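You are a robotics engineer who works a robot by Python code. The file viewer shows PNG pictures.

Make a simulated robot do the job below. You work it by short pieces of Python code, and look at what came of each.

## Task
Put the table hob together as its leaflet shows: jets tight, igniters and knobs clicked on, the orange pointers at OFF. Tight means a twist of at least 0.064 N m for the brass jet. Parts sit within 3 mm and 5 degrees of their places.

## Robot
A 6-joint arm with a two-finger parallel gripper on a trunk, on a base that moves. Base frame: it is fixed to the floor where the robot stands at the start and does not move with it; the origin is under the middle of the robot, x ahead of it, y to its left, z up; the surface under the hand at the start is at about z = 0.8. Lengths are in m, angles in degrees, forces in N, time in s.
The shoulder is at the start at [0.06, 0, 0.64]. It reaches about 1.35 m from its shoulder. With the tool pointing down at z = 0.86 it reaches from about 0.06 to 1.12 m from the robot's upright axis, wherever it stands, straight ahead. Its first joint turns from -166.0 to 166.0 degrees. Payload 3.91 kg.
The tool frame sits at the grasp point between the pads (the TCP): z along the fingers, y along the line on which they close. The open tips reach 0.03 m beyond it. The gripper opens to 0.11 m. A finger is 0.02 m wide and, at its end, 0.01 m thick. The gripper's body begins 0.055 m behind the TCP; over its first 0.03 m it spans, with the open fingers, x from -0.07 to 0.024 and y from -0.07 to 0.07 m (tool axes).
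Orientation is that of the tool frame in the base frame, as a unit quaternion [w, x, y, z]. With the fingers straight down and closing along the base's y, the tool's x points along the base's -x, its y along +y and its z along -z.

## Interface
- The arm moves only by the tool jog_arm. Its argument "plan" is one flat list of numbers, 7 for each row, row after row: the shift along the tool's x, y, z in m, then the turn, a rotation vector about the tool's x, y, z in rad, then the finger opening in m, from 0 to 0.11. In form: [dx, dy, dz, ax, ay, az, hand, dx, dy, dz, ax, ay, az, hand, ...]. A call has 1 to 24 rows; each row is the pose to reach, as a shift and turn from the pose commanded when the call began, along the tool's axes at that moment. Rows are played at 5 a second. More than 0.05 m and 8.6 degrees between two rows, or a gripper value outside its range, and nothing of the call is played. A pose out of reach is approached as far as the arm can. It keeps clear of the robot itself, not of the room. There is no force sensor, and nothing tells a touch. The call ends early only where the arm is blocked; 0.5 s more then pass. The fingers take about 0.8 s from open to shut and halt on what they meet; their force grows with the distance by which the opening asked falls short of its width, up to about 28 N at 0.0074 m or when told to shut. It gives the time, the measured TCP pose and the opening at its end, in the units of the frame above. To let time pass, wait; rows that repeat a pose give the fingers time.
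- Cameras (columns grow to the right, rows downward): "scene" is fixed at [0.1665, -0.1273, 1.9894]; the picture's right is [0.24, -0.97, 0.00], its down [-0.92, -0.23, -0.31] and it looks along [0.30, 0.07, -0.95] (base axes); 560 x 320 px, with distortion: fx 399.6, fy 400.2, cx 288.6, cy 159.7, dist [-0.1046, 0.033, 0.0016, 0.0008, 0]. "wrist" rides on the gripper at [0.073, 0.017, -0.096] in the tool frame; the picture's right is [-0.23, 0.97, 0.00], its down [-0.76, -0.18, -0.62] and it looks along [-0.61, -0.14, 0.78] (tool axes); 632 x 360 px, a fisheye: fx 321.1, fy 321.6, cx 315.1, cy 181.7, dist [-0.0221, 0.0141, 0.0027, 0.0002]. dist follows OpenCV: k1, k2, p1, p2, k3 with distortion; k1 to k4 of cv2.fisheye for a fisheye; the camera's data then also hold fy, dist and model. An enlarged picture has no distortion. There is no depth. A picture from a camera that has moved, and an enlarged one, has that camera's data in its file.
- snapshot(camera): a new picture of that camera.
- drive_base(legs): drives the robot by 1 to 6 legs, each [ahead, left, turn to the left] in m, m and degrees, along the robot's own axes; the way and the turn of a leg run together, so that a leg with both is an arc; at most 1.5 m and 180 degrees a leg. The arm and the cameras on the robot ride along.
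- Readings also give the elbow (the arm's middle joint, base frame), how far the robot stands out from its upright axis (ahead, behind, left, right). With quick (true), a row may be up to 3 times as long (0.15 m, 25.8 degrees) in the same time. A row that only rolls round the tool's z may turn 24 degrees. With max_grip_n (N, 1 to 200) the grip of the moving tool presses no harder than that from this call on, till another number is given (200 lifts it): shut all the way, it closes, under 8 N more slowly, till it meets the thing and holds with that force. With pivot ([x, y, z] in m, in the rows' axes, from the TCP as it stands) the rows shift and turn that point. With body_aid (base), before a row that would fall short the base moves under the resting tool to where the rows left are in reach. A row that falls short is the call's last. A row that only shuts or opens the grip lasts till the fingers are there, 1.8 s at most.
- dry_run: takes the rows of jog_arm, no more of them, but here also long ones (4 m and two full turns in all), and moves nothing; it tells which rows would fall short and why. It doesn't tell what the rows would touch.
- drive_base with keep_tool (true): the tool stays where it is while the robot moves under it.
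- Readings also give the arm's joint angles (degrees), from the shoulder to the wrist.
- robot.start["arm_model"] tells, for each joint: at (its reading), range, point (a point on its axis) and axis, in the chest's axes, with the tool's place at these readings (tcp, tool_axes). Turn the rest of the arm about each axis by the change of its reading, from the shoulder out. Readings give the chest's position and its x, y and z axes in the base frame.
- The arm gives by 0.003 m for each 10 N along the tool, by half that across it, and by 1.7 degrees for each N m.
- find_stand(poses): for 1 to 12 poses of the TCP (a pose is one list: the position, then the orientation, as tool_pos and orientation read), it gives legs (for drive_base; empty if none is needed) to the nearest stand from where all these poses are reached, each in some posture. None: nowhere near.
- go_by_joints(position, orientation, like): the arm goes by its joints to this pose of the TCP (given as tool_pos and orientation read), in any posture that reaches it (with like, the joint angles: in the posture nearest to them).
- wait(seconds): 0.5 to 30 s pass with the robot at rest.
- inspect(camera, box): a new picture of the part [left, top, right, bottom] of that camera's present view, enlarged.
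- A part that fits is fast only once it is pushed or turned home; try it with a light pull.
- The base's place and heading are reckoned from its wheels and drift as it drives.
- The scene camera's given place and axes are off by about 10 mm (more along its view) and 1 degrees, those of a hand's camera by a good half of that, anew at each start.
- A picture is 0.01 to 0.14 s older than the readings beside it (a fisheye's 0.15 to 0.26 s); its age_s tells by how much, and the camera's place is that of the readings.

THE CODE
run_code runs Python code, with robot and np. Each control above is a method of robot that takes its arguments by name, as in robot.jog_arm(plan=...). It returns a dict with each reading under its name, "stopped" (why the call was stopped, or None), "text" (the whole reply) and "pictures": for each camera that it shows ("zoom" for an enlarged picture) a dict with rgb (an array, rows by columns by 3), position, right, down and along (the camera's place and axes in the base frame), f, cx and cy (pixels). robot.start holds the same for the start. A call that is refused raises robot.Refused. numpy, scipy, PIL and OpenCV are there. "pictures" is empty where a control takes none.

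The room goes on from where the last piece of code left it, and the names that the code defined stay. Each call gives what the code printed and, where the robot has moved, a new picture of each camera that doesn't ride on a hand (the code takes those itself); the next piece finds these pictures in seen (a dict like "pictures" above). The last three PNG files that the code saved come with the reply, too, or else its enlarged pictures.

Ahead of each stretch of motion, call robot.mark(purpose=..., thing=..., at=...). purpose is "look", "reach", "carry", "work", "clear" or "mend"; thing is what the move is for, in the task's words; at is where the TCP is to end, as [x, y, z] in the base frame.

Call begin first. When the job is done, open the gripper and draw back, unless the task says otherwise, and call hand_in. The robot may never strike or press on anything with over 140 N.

Request:
begin()

```text
The code runs in /workdir/runs/start0.
time: 0.0
tool_pos: [0.6172, 0.0639, 1.0796]
orientation: [0.0, 0.0, 1.0, -0.001]
width: 0.1097
joint angles: [-6.6, -3.4, 0.0, 92.8, 0.0, 90.5, 6.6]
elbow: [0.0693, 0.0005, 1.2357]
robot x, y, heading: [0.0024, 0.0016, 0.3]
stands out: [0.735, 0.305, 0.305, 0.305]
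chest position: [0.0616, -0.0002, 0.6401]
chest axes: [[1.0, 0.0, -0.0027], [0.0, 1.0, -0.0002], [0.0027, 0.0002, 1.0]]
at 0 s; pictures: scene
```

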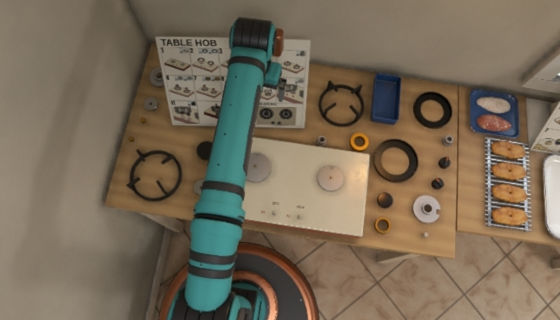

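```python
import numpy as np, cv2
from PIL import Image
print(robot.start.keys())
print(robot.start['text'])
print(robot.start['arm_model'])
for k,v in robot.start['pictures'].items():
    print(k,{a:b for a,b in v.items() if a!='rgb'})
r=robot.snapshot(camera='wrist')
print(r['text'])
for k,v in r['pictures'].items():
    print(k,{a:b for a,b in v.items() if a!='rgb'})
    Image.fromarray(v['rgb']).resize((1264,720),Image.LANCZOS).save('w0.png')
r=robot.inspect(camera='scene',box=[140,20,330,140])
v=r['pictures']['zoom']; print(v['rgb'].shape,{a:b for a,b in v.items() if a!='rgb'})
Image.fromarray(v['rgb']).save('z0.png')
r=robot.inspect(camera='scene',box=[300,60,480,260])
v=r['pictures']['zoom']; print(v['rgb'].shape)
Image.fromarray(v['rgb']).save('z1.png')
```

```text
dict_keys(['stopped', 'text', 'time', 'tool_pos', 'orientation', 'width', 'joint angles', 'elbow', 'robot x, y, heading', 'stands out', 'chest position', 'chest axes', 'pictures', 'arm_model'])
time: 0.0
tool_pos: [0.6172, 0.0639, 1.0796]
orientation: [0.0, 0.0, 1.0, -0.001]
width: 0.1097
joint angles: [-6.6, -3.4, 0.0, 92.8, 0.0, 90.5, 6.6]
elbow: [0.0693, 0.0005, 1.2357]
robot x, y, heading: [0.0024, 0.0016, 0.3]
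stands out: [0.735, 0.305, 0.305, 0.305]
chest position: [0.0616, -0.0002, 0.6401]
chest axes: [[1.0, 0.0, -0.0027], [0.0, 1.0, -0.0002], [0.0027, 0.0002, 1.0]]
{'at': [-6.63, -3.45, 0.0, 92.85, -0.02, 90.51, 6.63], 'range': [[-164.0, 164.0], [-84.0, 118.0], [0.0, 0.0], [2.0, 147.0], [-164.0, 164.0], [-115.0, 115.0], [-172.0, 172.0]], 'point': [[-0.0013, -0.0001, -0.1493], [-0.0017, -0.0001, 0.0007], [-0.0128, -0.0014, 0.1782], [0.0071, 0.001, 0.5952], [0.1804, 0.0211, 0.6438], [0.55, 0.0641, 0.6487], [0.5503, 0.0641, 0.5787]], 'axis': [[0.0027, 0.0002, -1.0], [-0.1154, 0.9933, -0.0001], [0.0, 0.0, 0.0], [-0.1154, 0.9933, -0.0001], [0.9932, 0.1154, 0.0132], [-0.1154, 0.9933, -0.0004], [0.0043, 0.0001, -1.0]], 'slides': [False, False, False, False, False, False, False], 'tcp': [0.5509, 0.0641, 0.4437], 'tool_axes': [[-1.0, 0.0, -0.0043], [0.0, 1.0, 0.0001], [0.0043, 0.0001, -1.0]]}
scene {'position': array([ 0.1665, -0.1273,  1.9894]), 'right': array([ 0.2393, -0.9709,  0.    ]), 'down': array([-0.924 , -0.2277, -0.3071]), 'along': array([ 0.2982,  0.0735, -0.9517]), 'f': 399.6, 'cx': 288.6, 'cy': 159.7, 'fy': 400.2, 'dist': array([-0.1046,  0.033 ,  0.0016,  0.0008,  0.    ]), 'model': 'radial', 'age_s': 0.045}
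wrist {'position': array([0.5453, 0.0831, 1.1743]), 'right': array([ 0.2282,  0.9737, -0.0021]), 'down': array([ 0.7621, -0.1773,  0.6227]), 'along': array([ 0.6059, -0.1436, -0.7825]), 'f': 321.1, 'cx': 315.1, 'cy': 181.7, 'fy': 321.6, 'dist': array([-0.0221,  0.0141,  0.0027,  0.0002]), 'model': 'fisheye', 'age_s': 0.229}
taken
wrist {'position': array([0.5453, 0.0831, 1.1743]), 'right': array([ 0.2282,  0.9737, -0.0021]), 'down': array([ 0.7621, -0.1773,  0.6227]), 'along': array([ 0.6059, -0.1436, -0.7825]), 'f': 321.1, 'cx': 315.1, 'cy': 181.7, 'fy': 321.6, 'dist': array([-0.0221,  0.0141,  0.0027,  0.0002]), 'model': 'fisheye', 'age_s': 0.229}
(318, 560, 3) {'position': array([ 0.1665, -0.1273,  1.9894]), 'right': array([ 0.2393, -0.9709,  0.    ]), 'down': array([-0.924 , -0.2277, -0.3071]), 'along': array([ 0.2982,  0.0735, -0.9517]), 'f': 1025.5, 'cx': 422.4, 'cy': 368.7, 'age_s': 0.045}
(318, 560, 3)
at 0 s; pictures: w0.png, z0.png, z1.png
```

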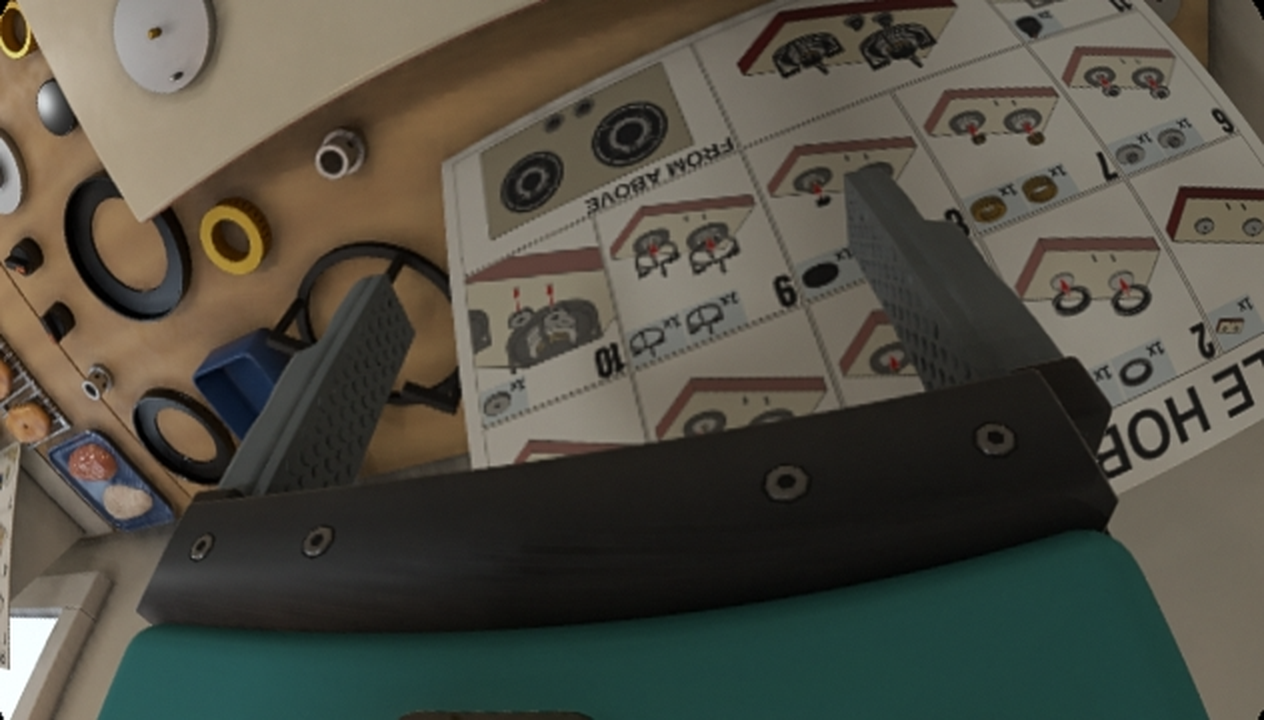

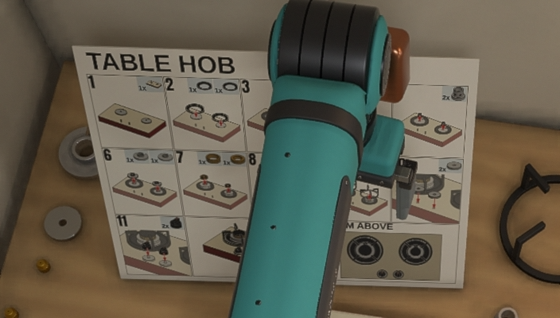

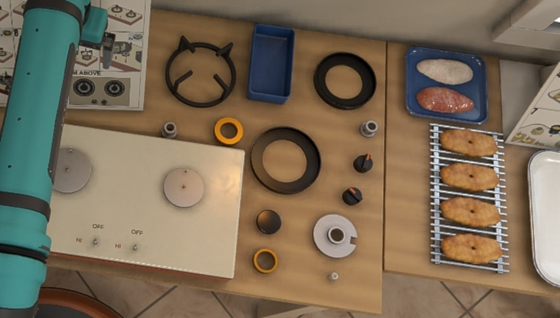

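```python
def zoom(cam,box,name=None,scale=2):
    r=robot.inspect(camera=cam,box=[int(b) for b in box])
    v=r['pictures']['zoom']
    if name:
        im=Image.fromarray(v['rgb']); im=im.resize((im.width*scale,im.height*scale),Image.LANCZOS); im.save(name)
    return v
a=zoom('scene',[155,38,245,89],'z0.png')
b=zoom('scene',[155,80,245,131],'z1.png')
c=zoom('scene',[240,45,330,135],'z2.png')
print(a['f'],c['f'])
```

```text
2380.5 1393.4
at 0 s; pictures: z0.png, z1.png, z2.png
```

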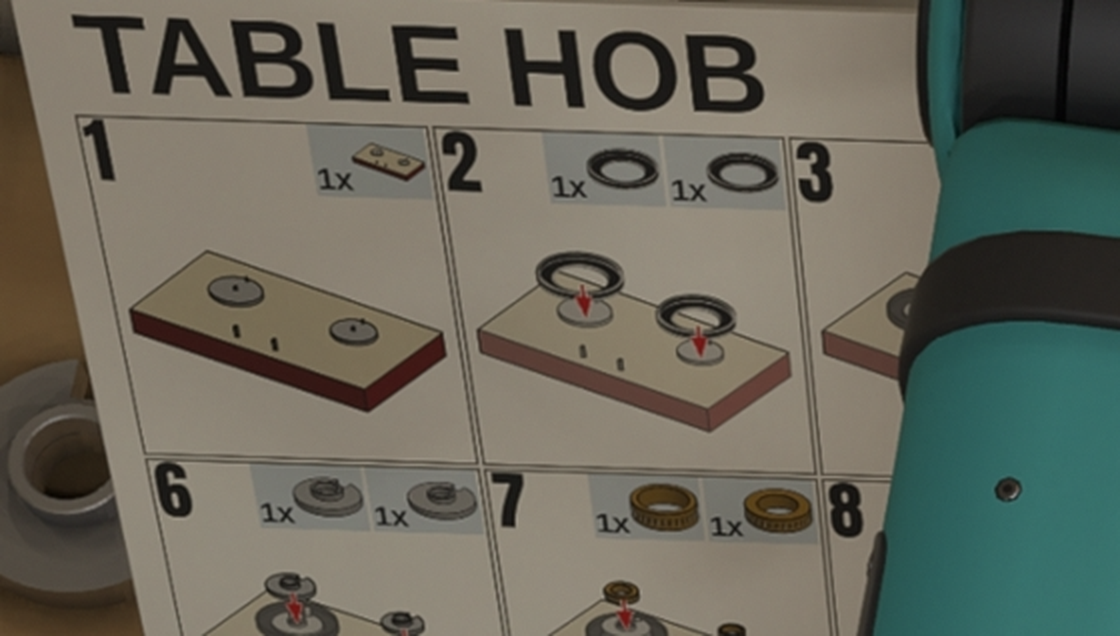

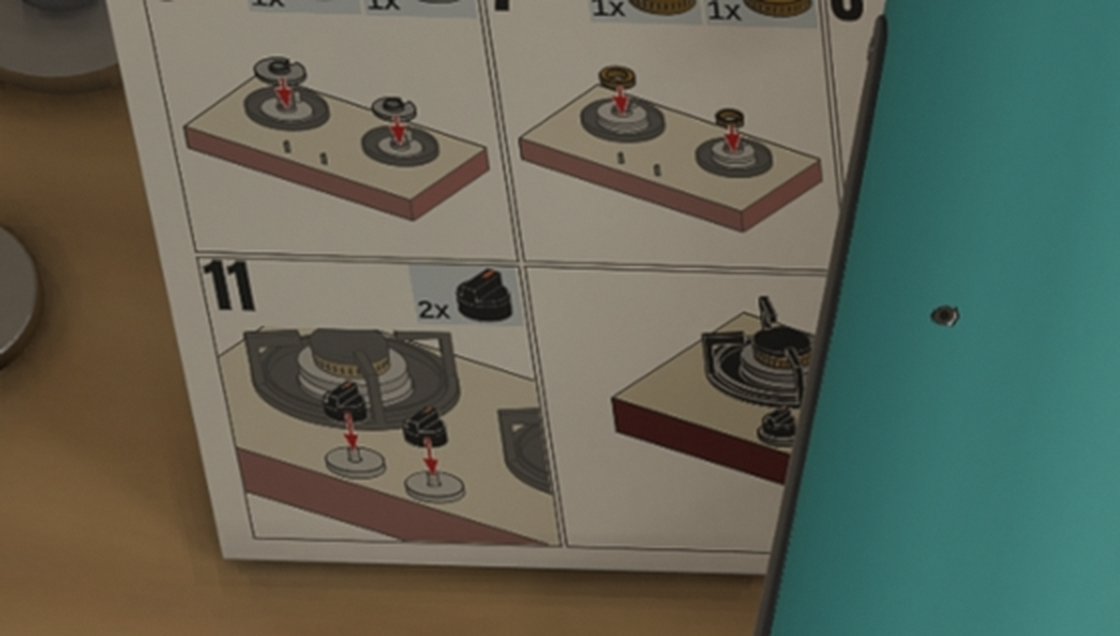

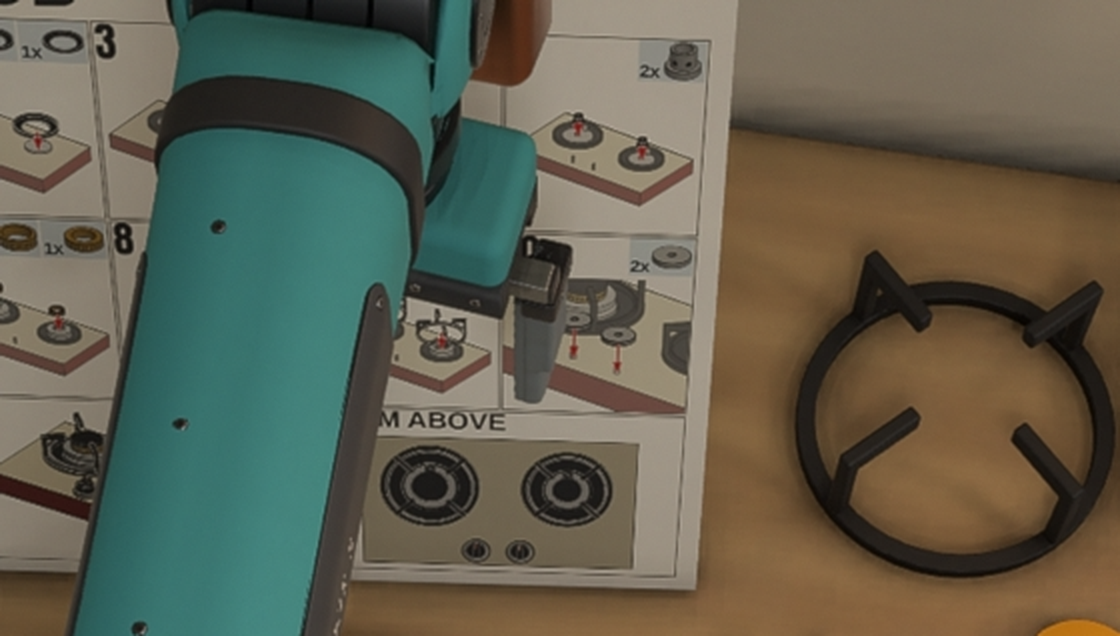

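```python
a=zoom('scene',[310,120,410,177],'z0.png')
b=zoom('scene',[365,185,465,242],'z1.png')
c=zoom('scene',[375,135,475,192],'z2.png')
```

```text
at 0 s; pictures: z0.png, z1.png, z2.png
```

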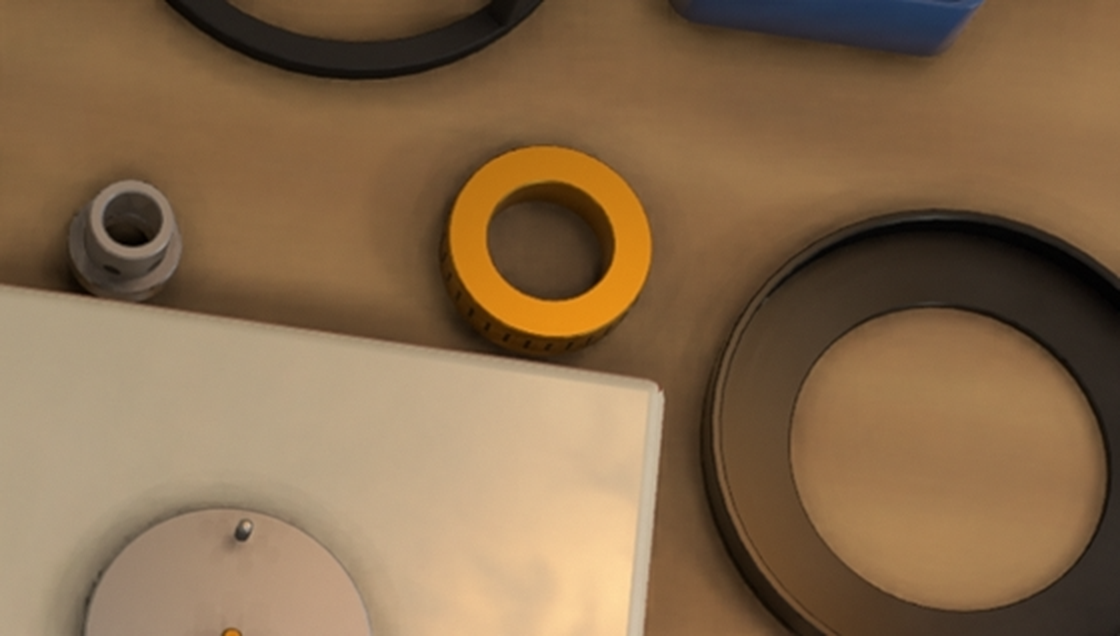

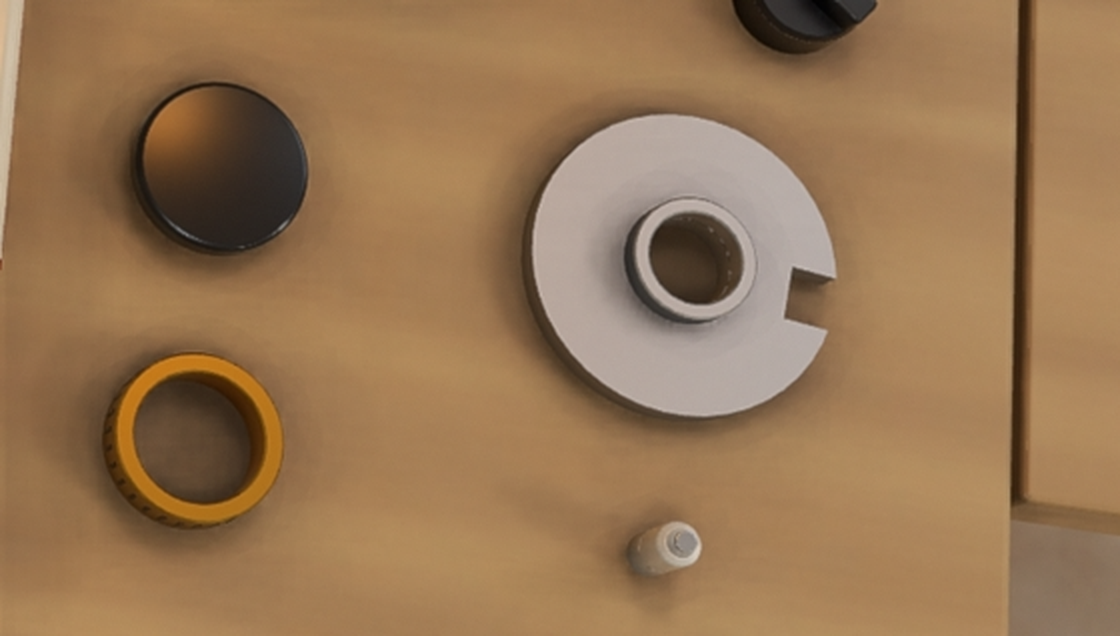

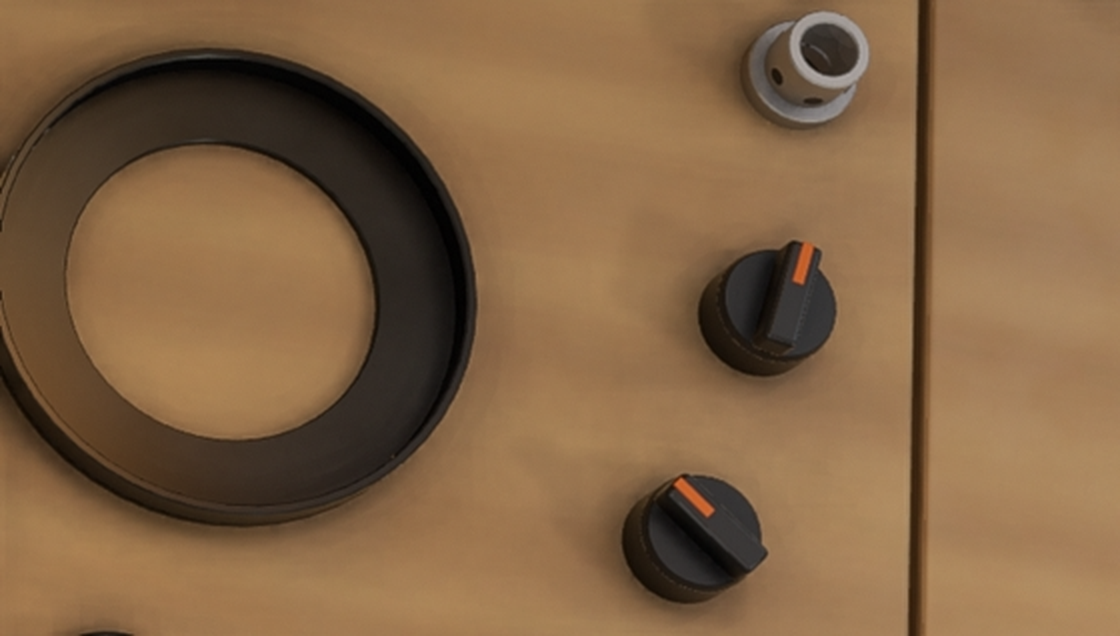

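```python
a=zoom('scene',[105,65,205,122],'z0.png')
b=zoom('scene',[105,105,225,175],'z1.png')
c=zoom('scene',[100,145,230,220],'z2.png')
```

```text
at 0 s; pictures: z0.png, z1.png, z2.png
```

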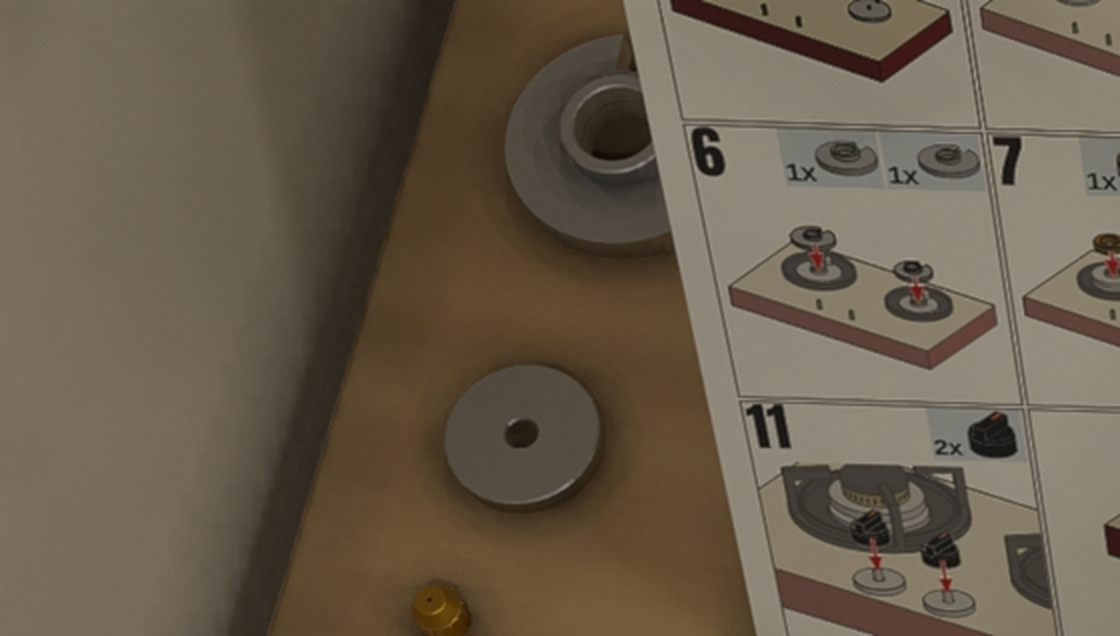

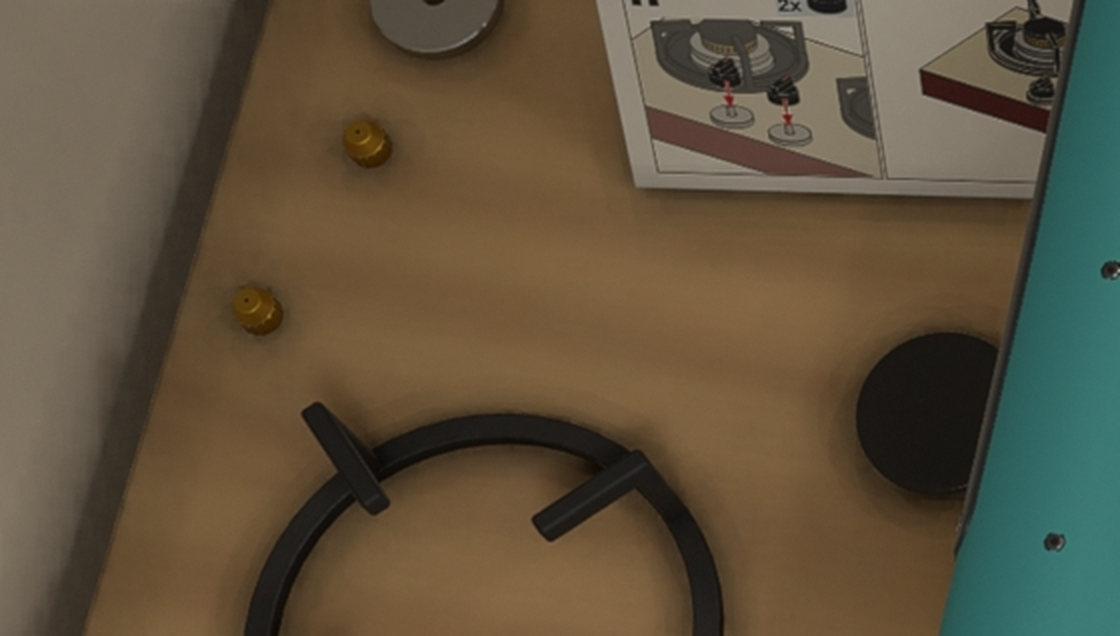

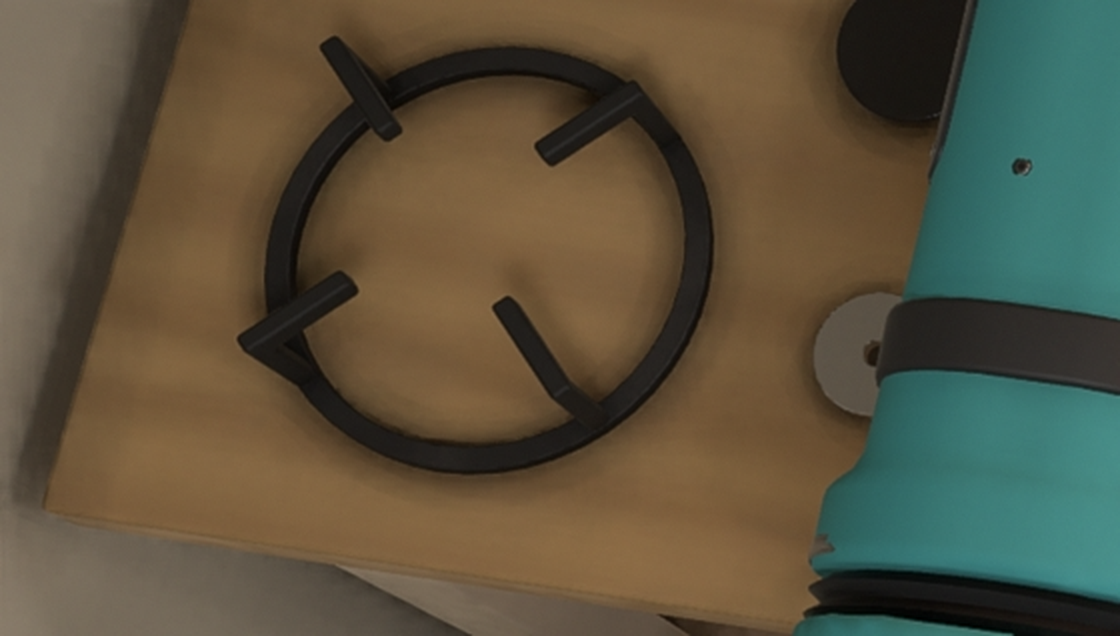

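```python
a=zoom('scene',[235,145,330,199],'z0.png')
b=zoom('scene',[245,185,340,239],'z1.png')
c=zoom('scene',[250,98,310,132],'z2.png')
```

```text
at 0 s; pictures: z0.png, z1.png, z2.png
```

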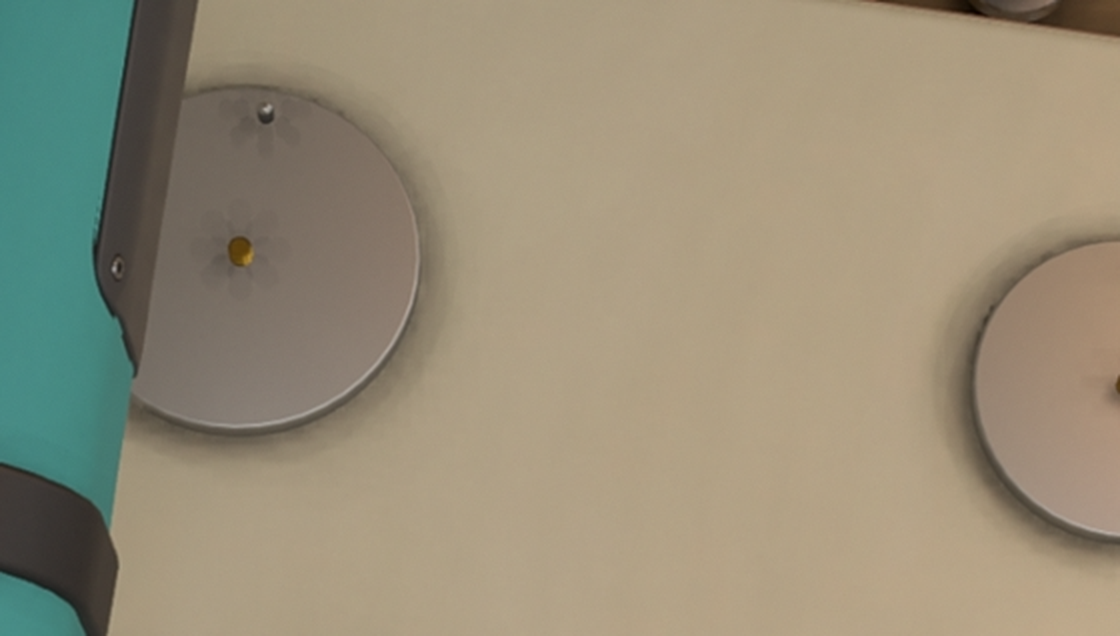

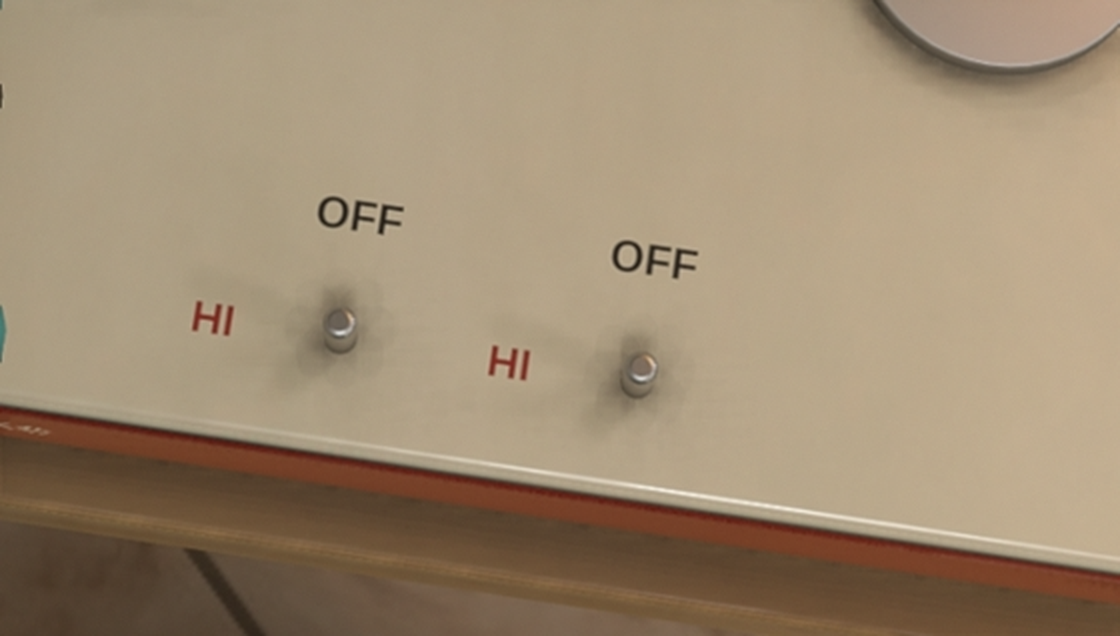

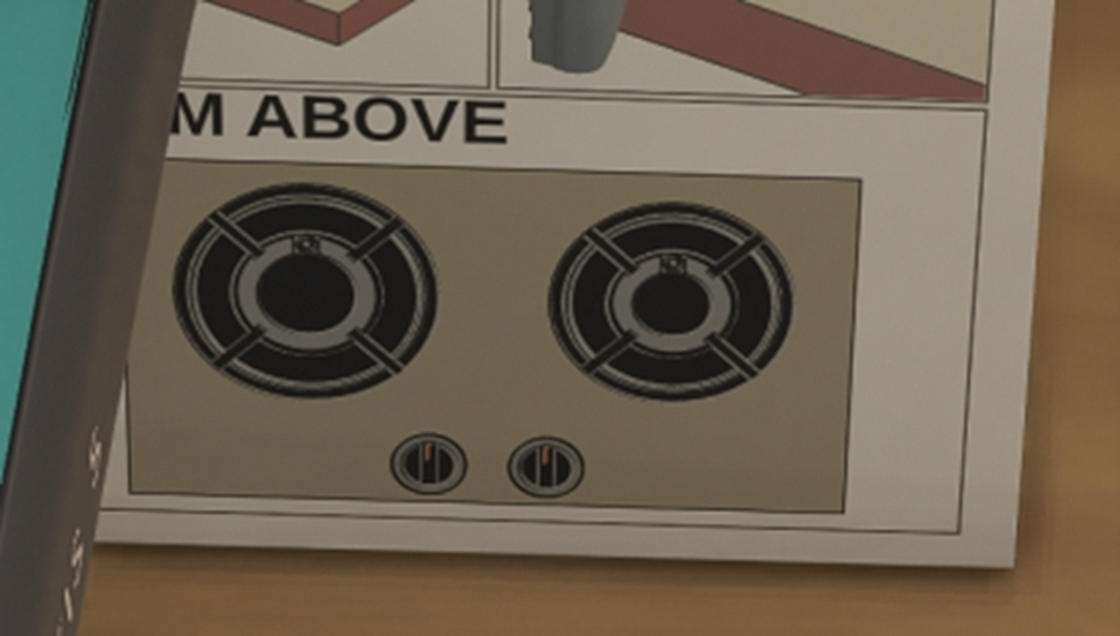

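```python
lib = r'''
import numpy as np, cv2, pickle, time
from PIL import Image, ImageDraw
from scipy.spatial.transform import Rotation as Rot
from scipy.optimize import least_squares
def q2R(q): return Rot.from_quat([q[1],q[2],q[3],q[0]]).as_matrix()
def R2q(R):
    q=Rot.from_matrix(R).as_quat(); return [q[3],q[0],q[1],q[2]]
def camR(v):
    R=np.stack([v['right'],v['down'],v['along']],1).astype(float)
    U,S,Vt=np.linalg.svd(R); return U@Vt
def pix2cam(v,uv):
    uv=np.atleast_2d(np.array(uv,float))
    K=np.array([[v['f'],0,v['cx']],[0,v.get('fy',v['f']),v['cy']],[0,0,1]])
    m=v.get('model')
    if m=='fisheye':
        x=(uv[:,0]-v['cx'])/v['f']; y=(uv[:,1]-v['cy'])/v['fy']; rd=np.hypot(x,y); th=rd.copy(); k=v['dist']
        for i in range(10):
            f=th*(1+k[0]*th**2+k[1]*th**4+k[2]*th**6+k[3]*th**8)-rd
            df=1+3*k[0]*th**2+5*k[1]*th**4+7*k[2]*th**6+9*k[3]*th**8
            th=th-f/df
        s=np.sin(th)/np.maximum(rd,1e-12)
        return np.stack([x*s,y*s,np.cos(th)],1)
    if m=='radial':
        p=cv2.undistortPointsIter(uv.reshape(-1,1,2),K,np.array(v['dist'],float),None,None,(3,50,1e-9)).reshape(-1,2)
    else:
        p=np.stack([(uv[:,0]-v['cx'])/v['f'],(uv[:,1]-v['cy'])/v.get('fy',v['f'])],1)
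    d=np.c_[p,np.ones(len(p))]; return d/np.linalg.norm(d,axis=1)[:,None]
def cam2pix(v,c):
    c=np.atleast_2d(c); m=v.get('model')
    if m=='fisheye':
        r=np.hypot(c[:,0],c[:,1]); th=np.arctan2(r,c[:,2]); k=v['dist']
        rd=th*(1+k[0]*th**2+k[1]*th**4+k[2]*th**6+k[3]*th**8); s=rd/np.maximum(r,1e-12)
        x=c[:,0]*s; y=c[:,1]*s
    else:
        x=c[:,0]/c[:,2]; y=c[:,1]/c[:,2]
        if m=='radial':
            k1,k2,p1,p2,k3=v['dist']; r2=x*x+y*y; g=1+k1*r2+k2*r2**2+k3*r2**3
            x,y=x*g+2*p1*x*y+p2*(r2+2*x*x), y*g+p1*(r2+2*y*y)+2*p2*x*y
    return np.stack([x*v['f']+v['cx'],y*v.get('fy',v['f'])+v['cy']],1)
'''
open('lib1.py','w').write(lib); exec(lib)
S0=robot.start['pictures']['scene']
def nomray(v,uv):
    return np.array(v['position']), pix2cam(v,uv)@camR(v).T
def hit0(v,uv,z):
    o,d=nomray(v,uv); return o+d*((z-o[2])/d[:,2:3])
for n,uv in dict(trayL=(395,160),trayS=(432,109),supS=(341,103),supL=(154,176),seatL=(255,167),seatS=(330,177),jet1=(144,120),jet2=(132,138),baseL=(159,78),baseS=(426,208),tFL=(105,203),tFR=(455,258),tBL=(152,42),tBR=(458,86),leafBL=(172,125),leafBR=(304,128),leafTL=(155,37),leafTR=(310,40),hobFR=(363,237),hobBR=(369,154)).items():
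    print(n,hit0(S0,uv,0.8).round(3))
w=zoom('wrist',[20,0,200,120],'z0.png')
print({a:b for a,b in w.items() if a!='rgb'},w['rgb'].shape)
w=zoom('wrist',[370,0,560,160]); Image.fromarray(w['rgb'][::-1,::-1]).resize((1264,720),Image.LANCZOS).save('z1.png')
```

```text
trayL [[ 0.619 -0.361  0.8  ]]
trayS [[ 0.824 -0.454  0.8  ]]
supS [[ 0.771 -0.156  0.8  ]]
supL [[0.387 0.36  0.8  ]]
seatL [[0.491 0.06  0.8  ]]
seatS [[ 0.515 -0.173  0.8  ]]
jet1 [[0.559 0.459 0.8  ]]
jet2 [[0.49  0.475 0.8  ]]
baseL [[0.717 0.464 0.8  ]]
baseS [[ 0.49  -0.479  0.8  ]]
tFL [[0.267 0.482 0.8  ]]
tFR [[ 0.361 -0.586  0.8  ]]
tBL [[0.849 0.54  0.8  ]]
tBR [[ 0.933 -0.532  0.8  ]]
leafBL [[0.564 0.361 0.8  ]]
leafBR [[ 0.655 -0.058  0.8  ]]
leafTL [[0.871 0.537 0.8  ]]
leafTR [[ 0.984 -0.003  0.8  ]]
hobFR [[ 0.359 -0.307  0.8  ]]
hobBR [[ 0.618 -0.277  0.8  ]]
{'position': array([0.5453, 0.0831, 1.1743]), 'right': array([ 0.2282,  0.9737, -0.0021]), 'down': array([ 0.7621, -0.1773,  0.6227]), 'along': array([ 0.6059, -0.1436, -0.7825]), 'f': 519.7, 'cx': 829.9, 'cy': 623.9, 'age_s': 0.229} (632, 632, 3)
at 0 s; pictures: z0.png, z1.png
```

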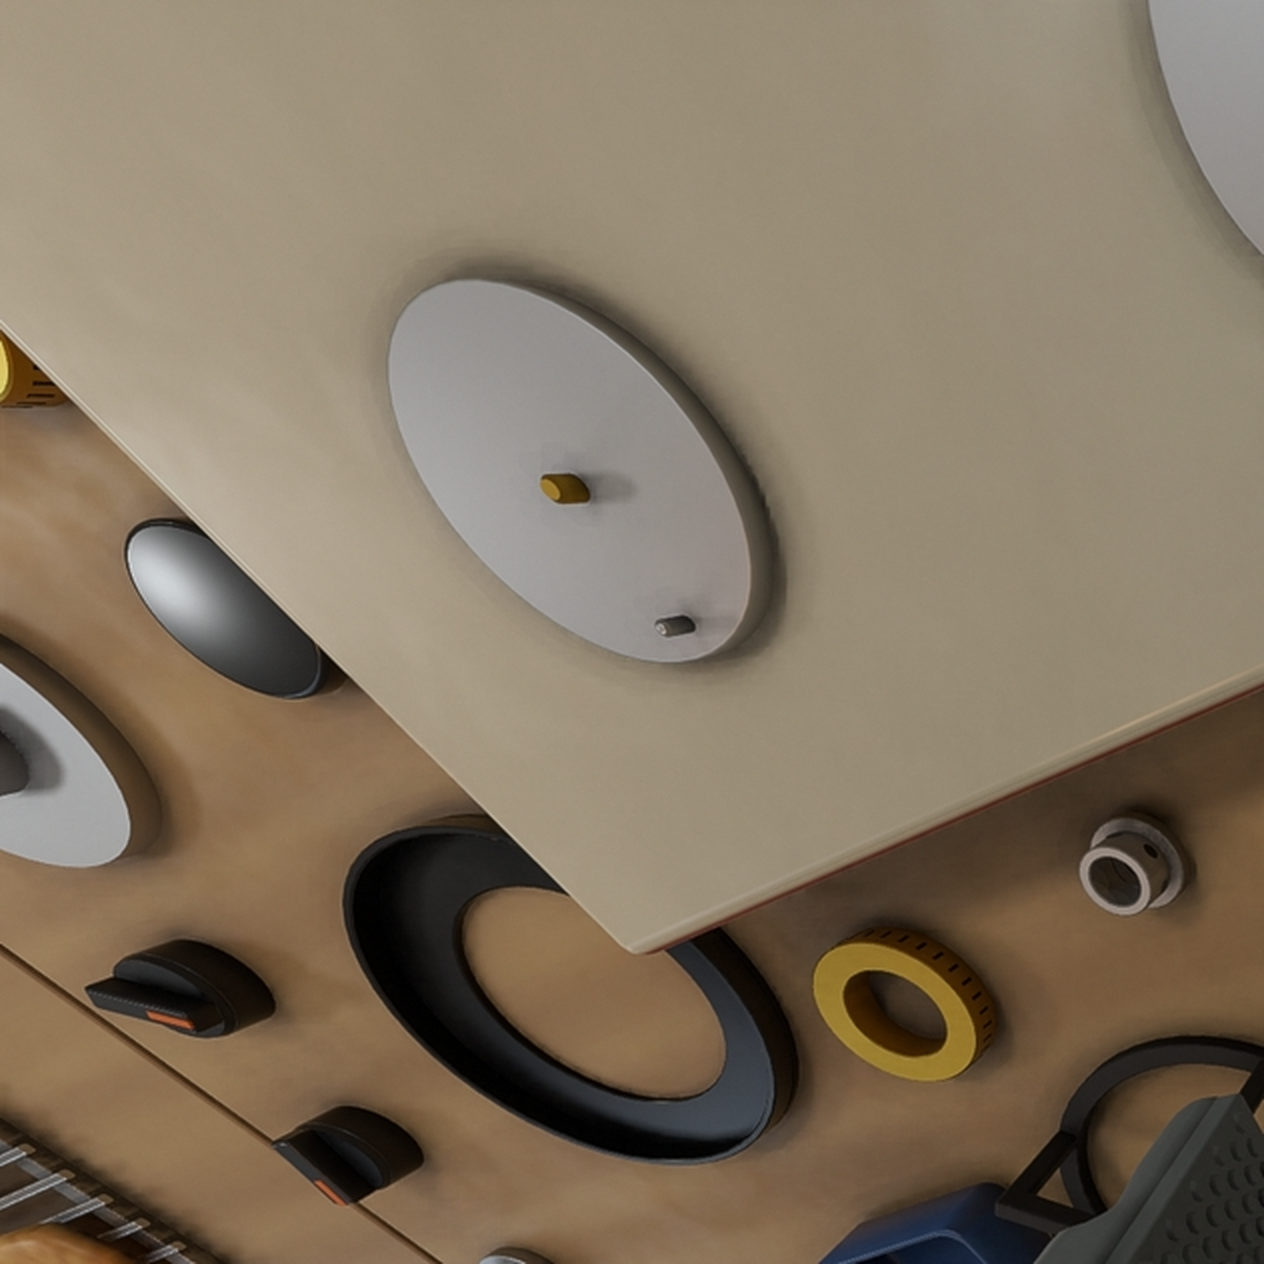

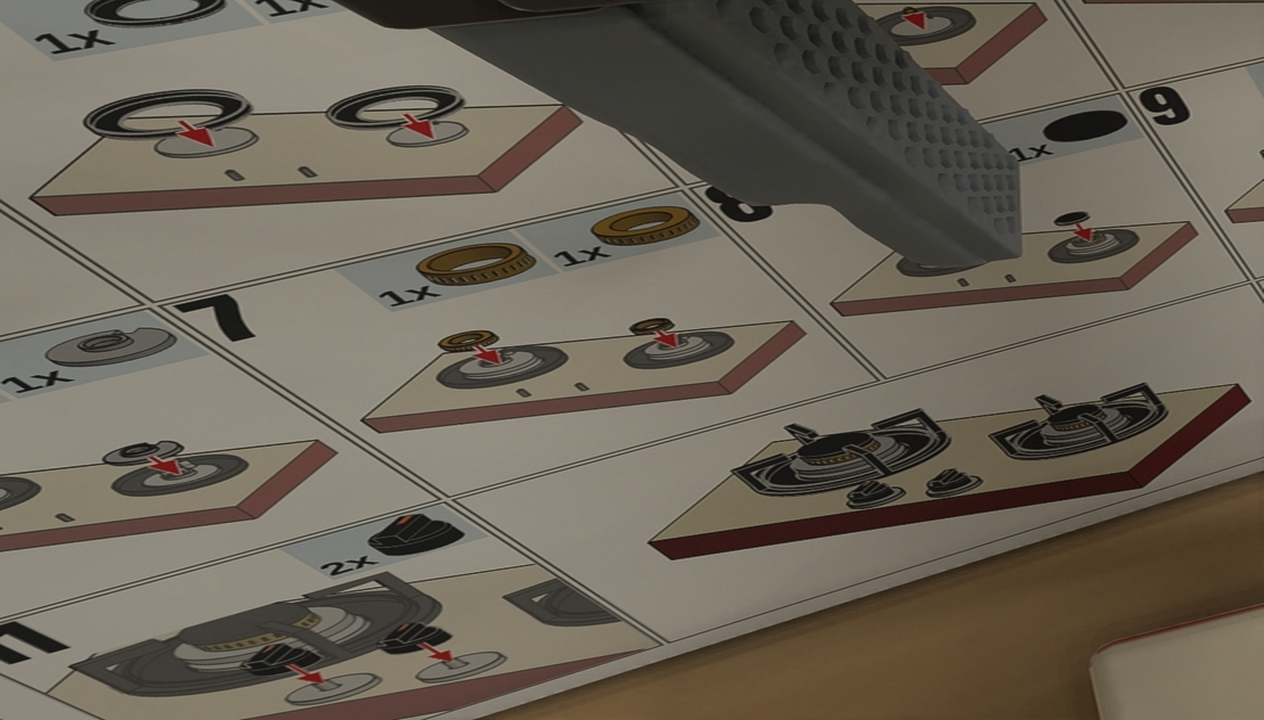

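```python
lib2 = r'''
R0=np.diag([-1.,1.,-1.])
def Rz(deg): return Rot.from_euler('z',deg,degrees=True).as_matrix()
def Rdown(yaw): return Rz(yaw)@R0
def yaw_of(R):
    M=R@R0.T; return np.degrees(np.arctan2(M[1,0]-M[0,1],M[0,0]+M[1,1]))
def upd(r,quiet=False):
    ST['r']=r; ST['p']=np.array(r['tool_pos'],float); ST['R']=q2R(r['orientation']); ST['w']=r['width']; ST['j']=r['joint angles']
    e=Rot.from_matrix(ST['R']@ST['Rc'].T).as_rotvec(degrees=True)
    LOG.append(dict(t=r['time'],p=ST['p'].copy(),R=ST['R'].copy(),pc=ST['pc'].copy(),Rc=ST['Rc'].copy(),w=r['width'],j=r['joint angles']))
    if not quiet or r['stopped']:
        print('t',r['time'],'p',ST['p'].round(4),'yaw %.1f'%yaw_of(ST['R']),'w',r['width'],'err mm',((ST['p']-ST['pc'])*1e3).round(1),'deg',e.round(2),'j',r['joint angles'],'STOP: %s'%r['stopped'] if r['stopped'] else '')
def send(poses,quiet=False,dry=False,**kw):
    # poses: list of (p,yaw,width) in the base frame; yaw is unwrapped
    rows=[]
    for p,y,w in poses:
        d=ST['Rc'].T@(np.array(p)-ST['pc'])
        rows+= [float(x) for x in d]+[0.0,0.0,float(-np.radians(y-ST['yc']))]+[float(np.clip(w,0,0.11))]
    if dry: return robot.dry_run(plan=rows)
    r=robot.jog_arm(plan=rows,**kw)
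    p,y,w=poses[-1]; ST['pc']=np.array(p,float); ST['yc']=y; ST['Rc']=Rdown(y); ST['wc']=w
    upd(r,quiet)
    if r['stopped']: print(r['text'])
    return r
def plan(wps,step=0.046,dang=8.2,rad=0.04,slow=0.0,vslow=0.012,vend=None,start=None):
    # wps: list of (x,y,z,yaw,width); rounded corners, eased ends, the last `slow` metres at vslow per row
    s0=start if start is not None else list(ST['pc'])+[ST['yc'],ST['wc']]
    P=np.array([s0]+[list(w) for w in wps],float)
    pts=[P[0]]
    for i in range(1,len(P)-1):
        a,b,c=P[i-1],P[i],P[i+1]; la=np.linalg.norm((b-a)[:3]); lc=np.linalg.norm((c-b)[:3])
        rr=rad[i-1] if hasattr(rad,'__len__') else rad
        fa=min(rr/max(la,1e-9),0.5 if i>1 else 0.9); fc=min(rr/max(lc,1e-9),0.5 if i<len(P)-2 else 0.9)
        A=b+(a-b)*fa; C=b+(c-b)*fc
        for t in np.linspace(0,1,12): pts.append((1-t)**2*A+2*t*(1-t)*b+t*t*C)
    pts.append(P[-1]); pts=np.array(pts)
    D=[pts[0]]
    for a,b in zip(pts[:-1],pts[1:]):
        n=int(max(np.linalg.norm((b-a)[:3])/0.0005,abs(b[3]-a[3])/0.2,1))
        D+= [a+(b-a)*k/n for k in range(1,n+1)]
    D=np.array(D); dl=np.linalg.norm(np.diff(D[:,:3],axis=0),axis=1); da=np.abs(np.diff(D[:,3]))
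    ds=np.maximum(np.maximum(dl/step,da/dang),1e-9); S=np.r_[0,np.cumsum(ds)]; Sm=(S[1:]+S[:-1])/2
    L=np.r_[0,np.cumsum(dl)]; rem=L[-1]-(L[1:]+L[:-1])/2
    acc=0.6
    v=np.minimum(1,np.sqrt(2*acc*np.minimum(Sm,S[-1]-Sm)+0.02))
    if slow>0:
        vs=vslow/step; v=np.minimum(v,np.sqrt(vs**2+2*acc*np.maximum(rem-slow,0)/step))
    T=np.r_[0,np.cumsum(ds/v)]; n=max(1,int(np.ceil(T[-1])))
    tt=np.linspace(0,T[-1],n+1)[1:]
    Q=np.stack([np.interp(tt,T,D[:,k]) for k in range(5)],1)
    return [(q[:3],q[3],q[4]) for q in Q]
def run(poses,quiet=False,**kw):
    n=int(np.ceil(len(poses)/24)); m=int(np.ceil(len(poses)/n))
    for i in range(0,len(poses),m):
        r=send(poses[i:i+m],quiet=quiet,**kw)
        if r['stopped']: return r
    return r
def go(wps,quiet=False,grip_n=None,**kw):
    k={} if grip_n is None else dict(max_grip_n=grip_n)
    return run(plan(wps,**kw),quiet=quiet,**k)
def tag(v,cam,name):
    v=dict(v); v['cam']=cam; v['p']=ST['p'].copy(); v['R']=ST['R'].copy(); v['pc']=ST['pc'].copy(); v['Rc']=ST['Rc'].copy(); v['w']=ST['w']; v['stop']=len(LOG); v['name']=name
    if name: PIC[name]=v
    return v
def snap(cam,name):
    return tag(robot.snapshot(camera=cam)['pictures'][cam],cam,name)
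def zm(cam,box,name):
    return tag(robot.inspect(camera=cam,box=[int(round(b)) for b in box])['pictures']['zoom'],cam,name)
'''
open('lib2.py','w').write(lib2); exec(lib2)
LOG=[];PIC={}
ST=dict(pc=np.array(robot.start['tool_pos'],float),Rc=Rdown(0),yc=0.0,wc=0.11)
upd(robot.start)
# keep pictures from the start pose
snap('wrist','w0'); snap('scene','s0')
zm('wrist',[20,0,200,120],'w0a'); zm('wrist',[40,0,130,60],'w0b'); zm('wrist',[90,50,200,150],'w0c'); zm('wrist',[200,0,420,160],'w0d'); zm('wrist',[420,0,632,250],'w0e'); zm('wrist',[0,70,110,250],'w0f')
print(PIC['w0']['R'].T@(PIC['w0']['position']-PIC['w0']['p']))
# scene mosaic of the start
k=0
for y in range(60,250,45):
    for x in range(100,460,80):
        zm('scene',[x,y,x+93,y+53],'s0_%d'%k); k+=1
robot.mark(purpose='reach',thing='large drip tray',at=[0.61,-0.43,0.99])
go([(0.61,-0.43,0.99,0,0.04)])
v=snap('wrist','w1'); print(v['R'].T@(v['position']-v['p']))
Image.fromarray(v['rgb'][::-1,::-1]).resize((1264,720),Image.LANCZOS).save('w.png')
zoom('scene',[205,42,298,95],'z0.png'); _=zoom('scene',[200,75,293,128],'z1.png')
```

```text
t 0.0 p [0.6172 0.0639 1.0796] yaw 0.0 w 0.1097 err mm [0. 0. 0.] deg [-0.11  0.    0.  ] j [-6.6, -3.4, 0.0, 92.8, 0.0, 90.5, 6.6] 
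[ 0.0719      0.01901056 -0.09473821]
t 4.1 p [ 0.6106 -0.4306  0.9877] yaw -0.1 w 0.0401 err mm [ 0.6 -0.6 -2.3] deg [ 0.11  0.23 -0.11] j [38.1, 9.7, 0.0, 87.2, -0.1, 83.1, -38.0] 
[ 0.07382258  0.01844565 -0.09626871]
at 4 s; pictures: scene, w.png, z0.png, z1.png
```

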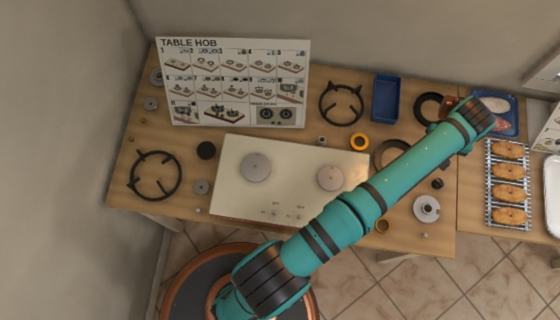

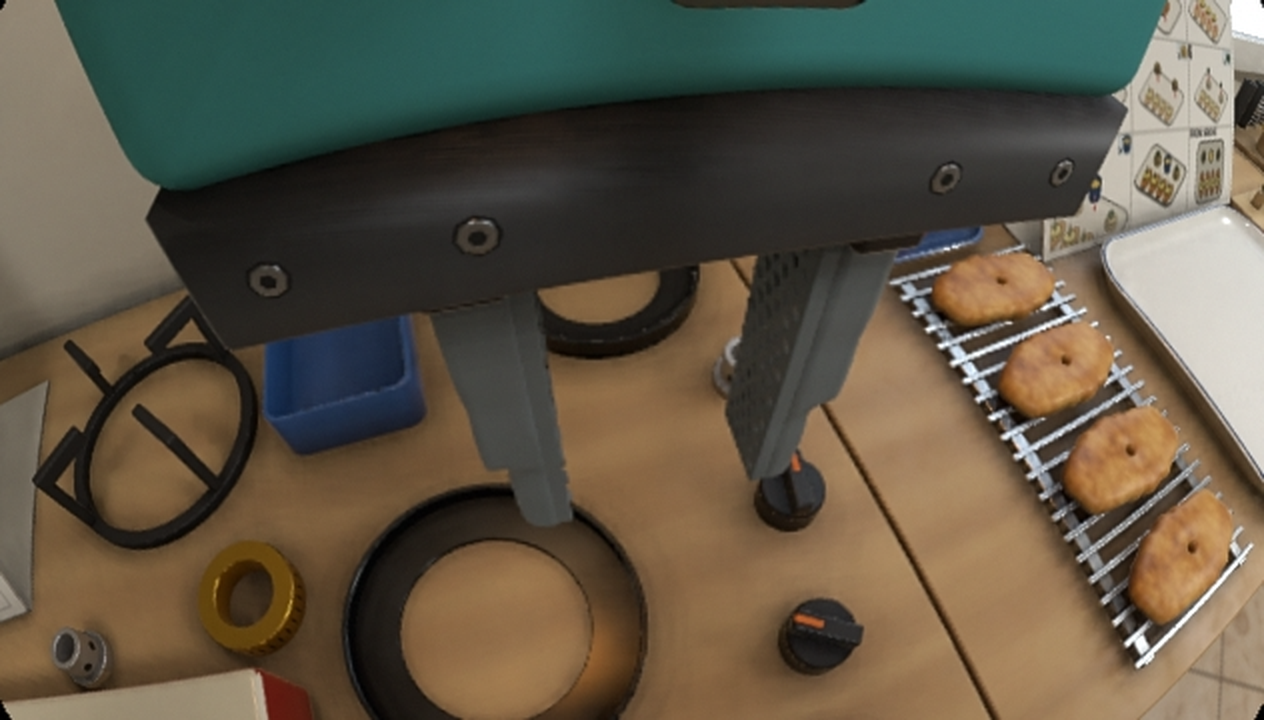

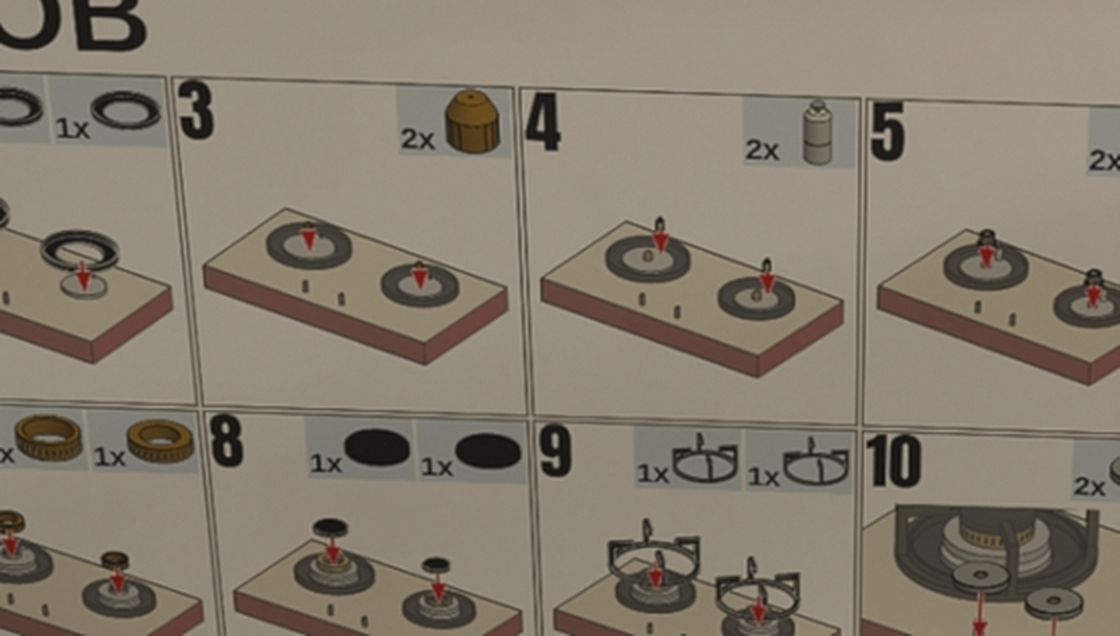

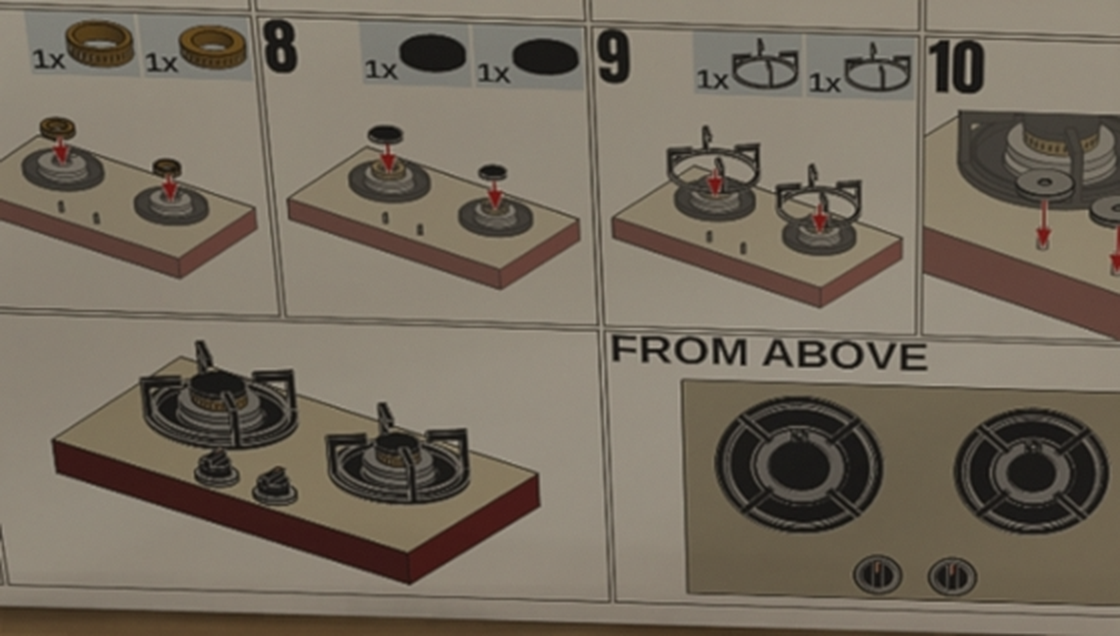

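```python
def save(v,name,scale=2,flip=False):
    a=v['rgb'] if isinstance(v,dict) else v
    if flip: a=a[::-1,::-1]
    im=Image.fromarray(np.ascontiguousarray(a)); im.resize((int(im.width*scale),int(im.height*scale)),Image.LANCZOS).save(name)
print(PIC['w1']['position'],PIC['w1']['right'],PIC['w1']['down'],PIC['w1']['along'],ST['r']['orientation'])
snap('scene','s1')
k=0
for y in range(30,250,45):
    for x in range(100,380,80):
        zm('scene',[x,y,x+93,y+53],'s1_%d'%k); k+=1
zm('wrist',[300,0,470,125],'w1a'); zm('wrist',[460,0,632,110],'w1b'); zm('wrist',[180,0,280,140],'w1c'); zm('wrist',[480,70,632,220],'w1d'); zm('wrist',[220,80,420,240],'w1e'); zm('wrist',[0,20,200,240],'w1f')
save(PIC['w1a'],'z0.png'); save(PIC['w1b'],'z1.png'); 
_=zoom('scene',[170,165,263,218],'z2.png')
for k in ['w1a','w1b','w1c','w1d','w1e']: print(k,PIC[k]['f'],PIC[k]['cx'],PIC[k]['cy'],PIC[k]['rgb'].shape)
```

```text
[ 0.5372 -0.4122  1.0843] [ 2.286e-01  9.735e-01 -9.000e-04] [ 0.7649 -0.1791  0.6188] [ 0.6022 -0.1422 -0.7855] [-0.002, 0.001, 1.0, 0.001]
w1a 962.9 51.0 741.8 (632, 632, 3)
w1b 332.8 -81.8 713.5 (632, 632, 3)
w1c 1133.5 669.0 780.2 (632, 632, 3)
w1d 588.9 -335.9 431.2 (632, 632, 3)
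w1e 942.4 299.2 386.8 (632, 632, 3)
at 4 s; pictures: z0.png, z1.png, z2.png
```

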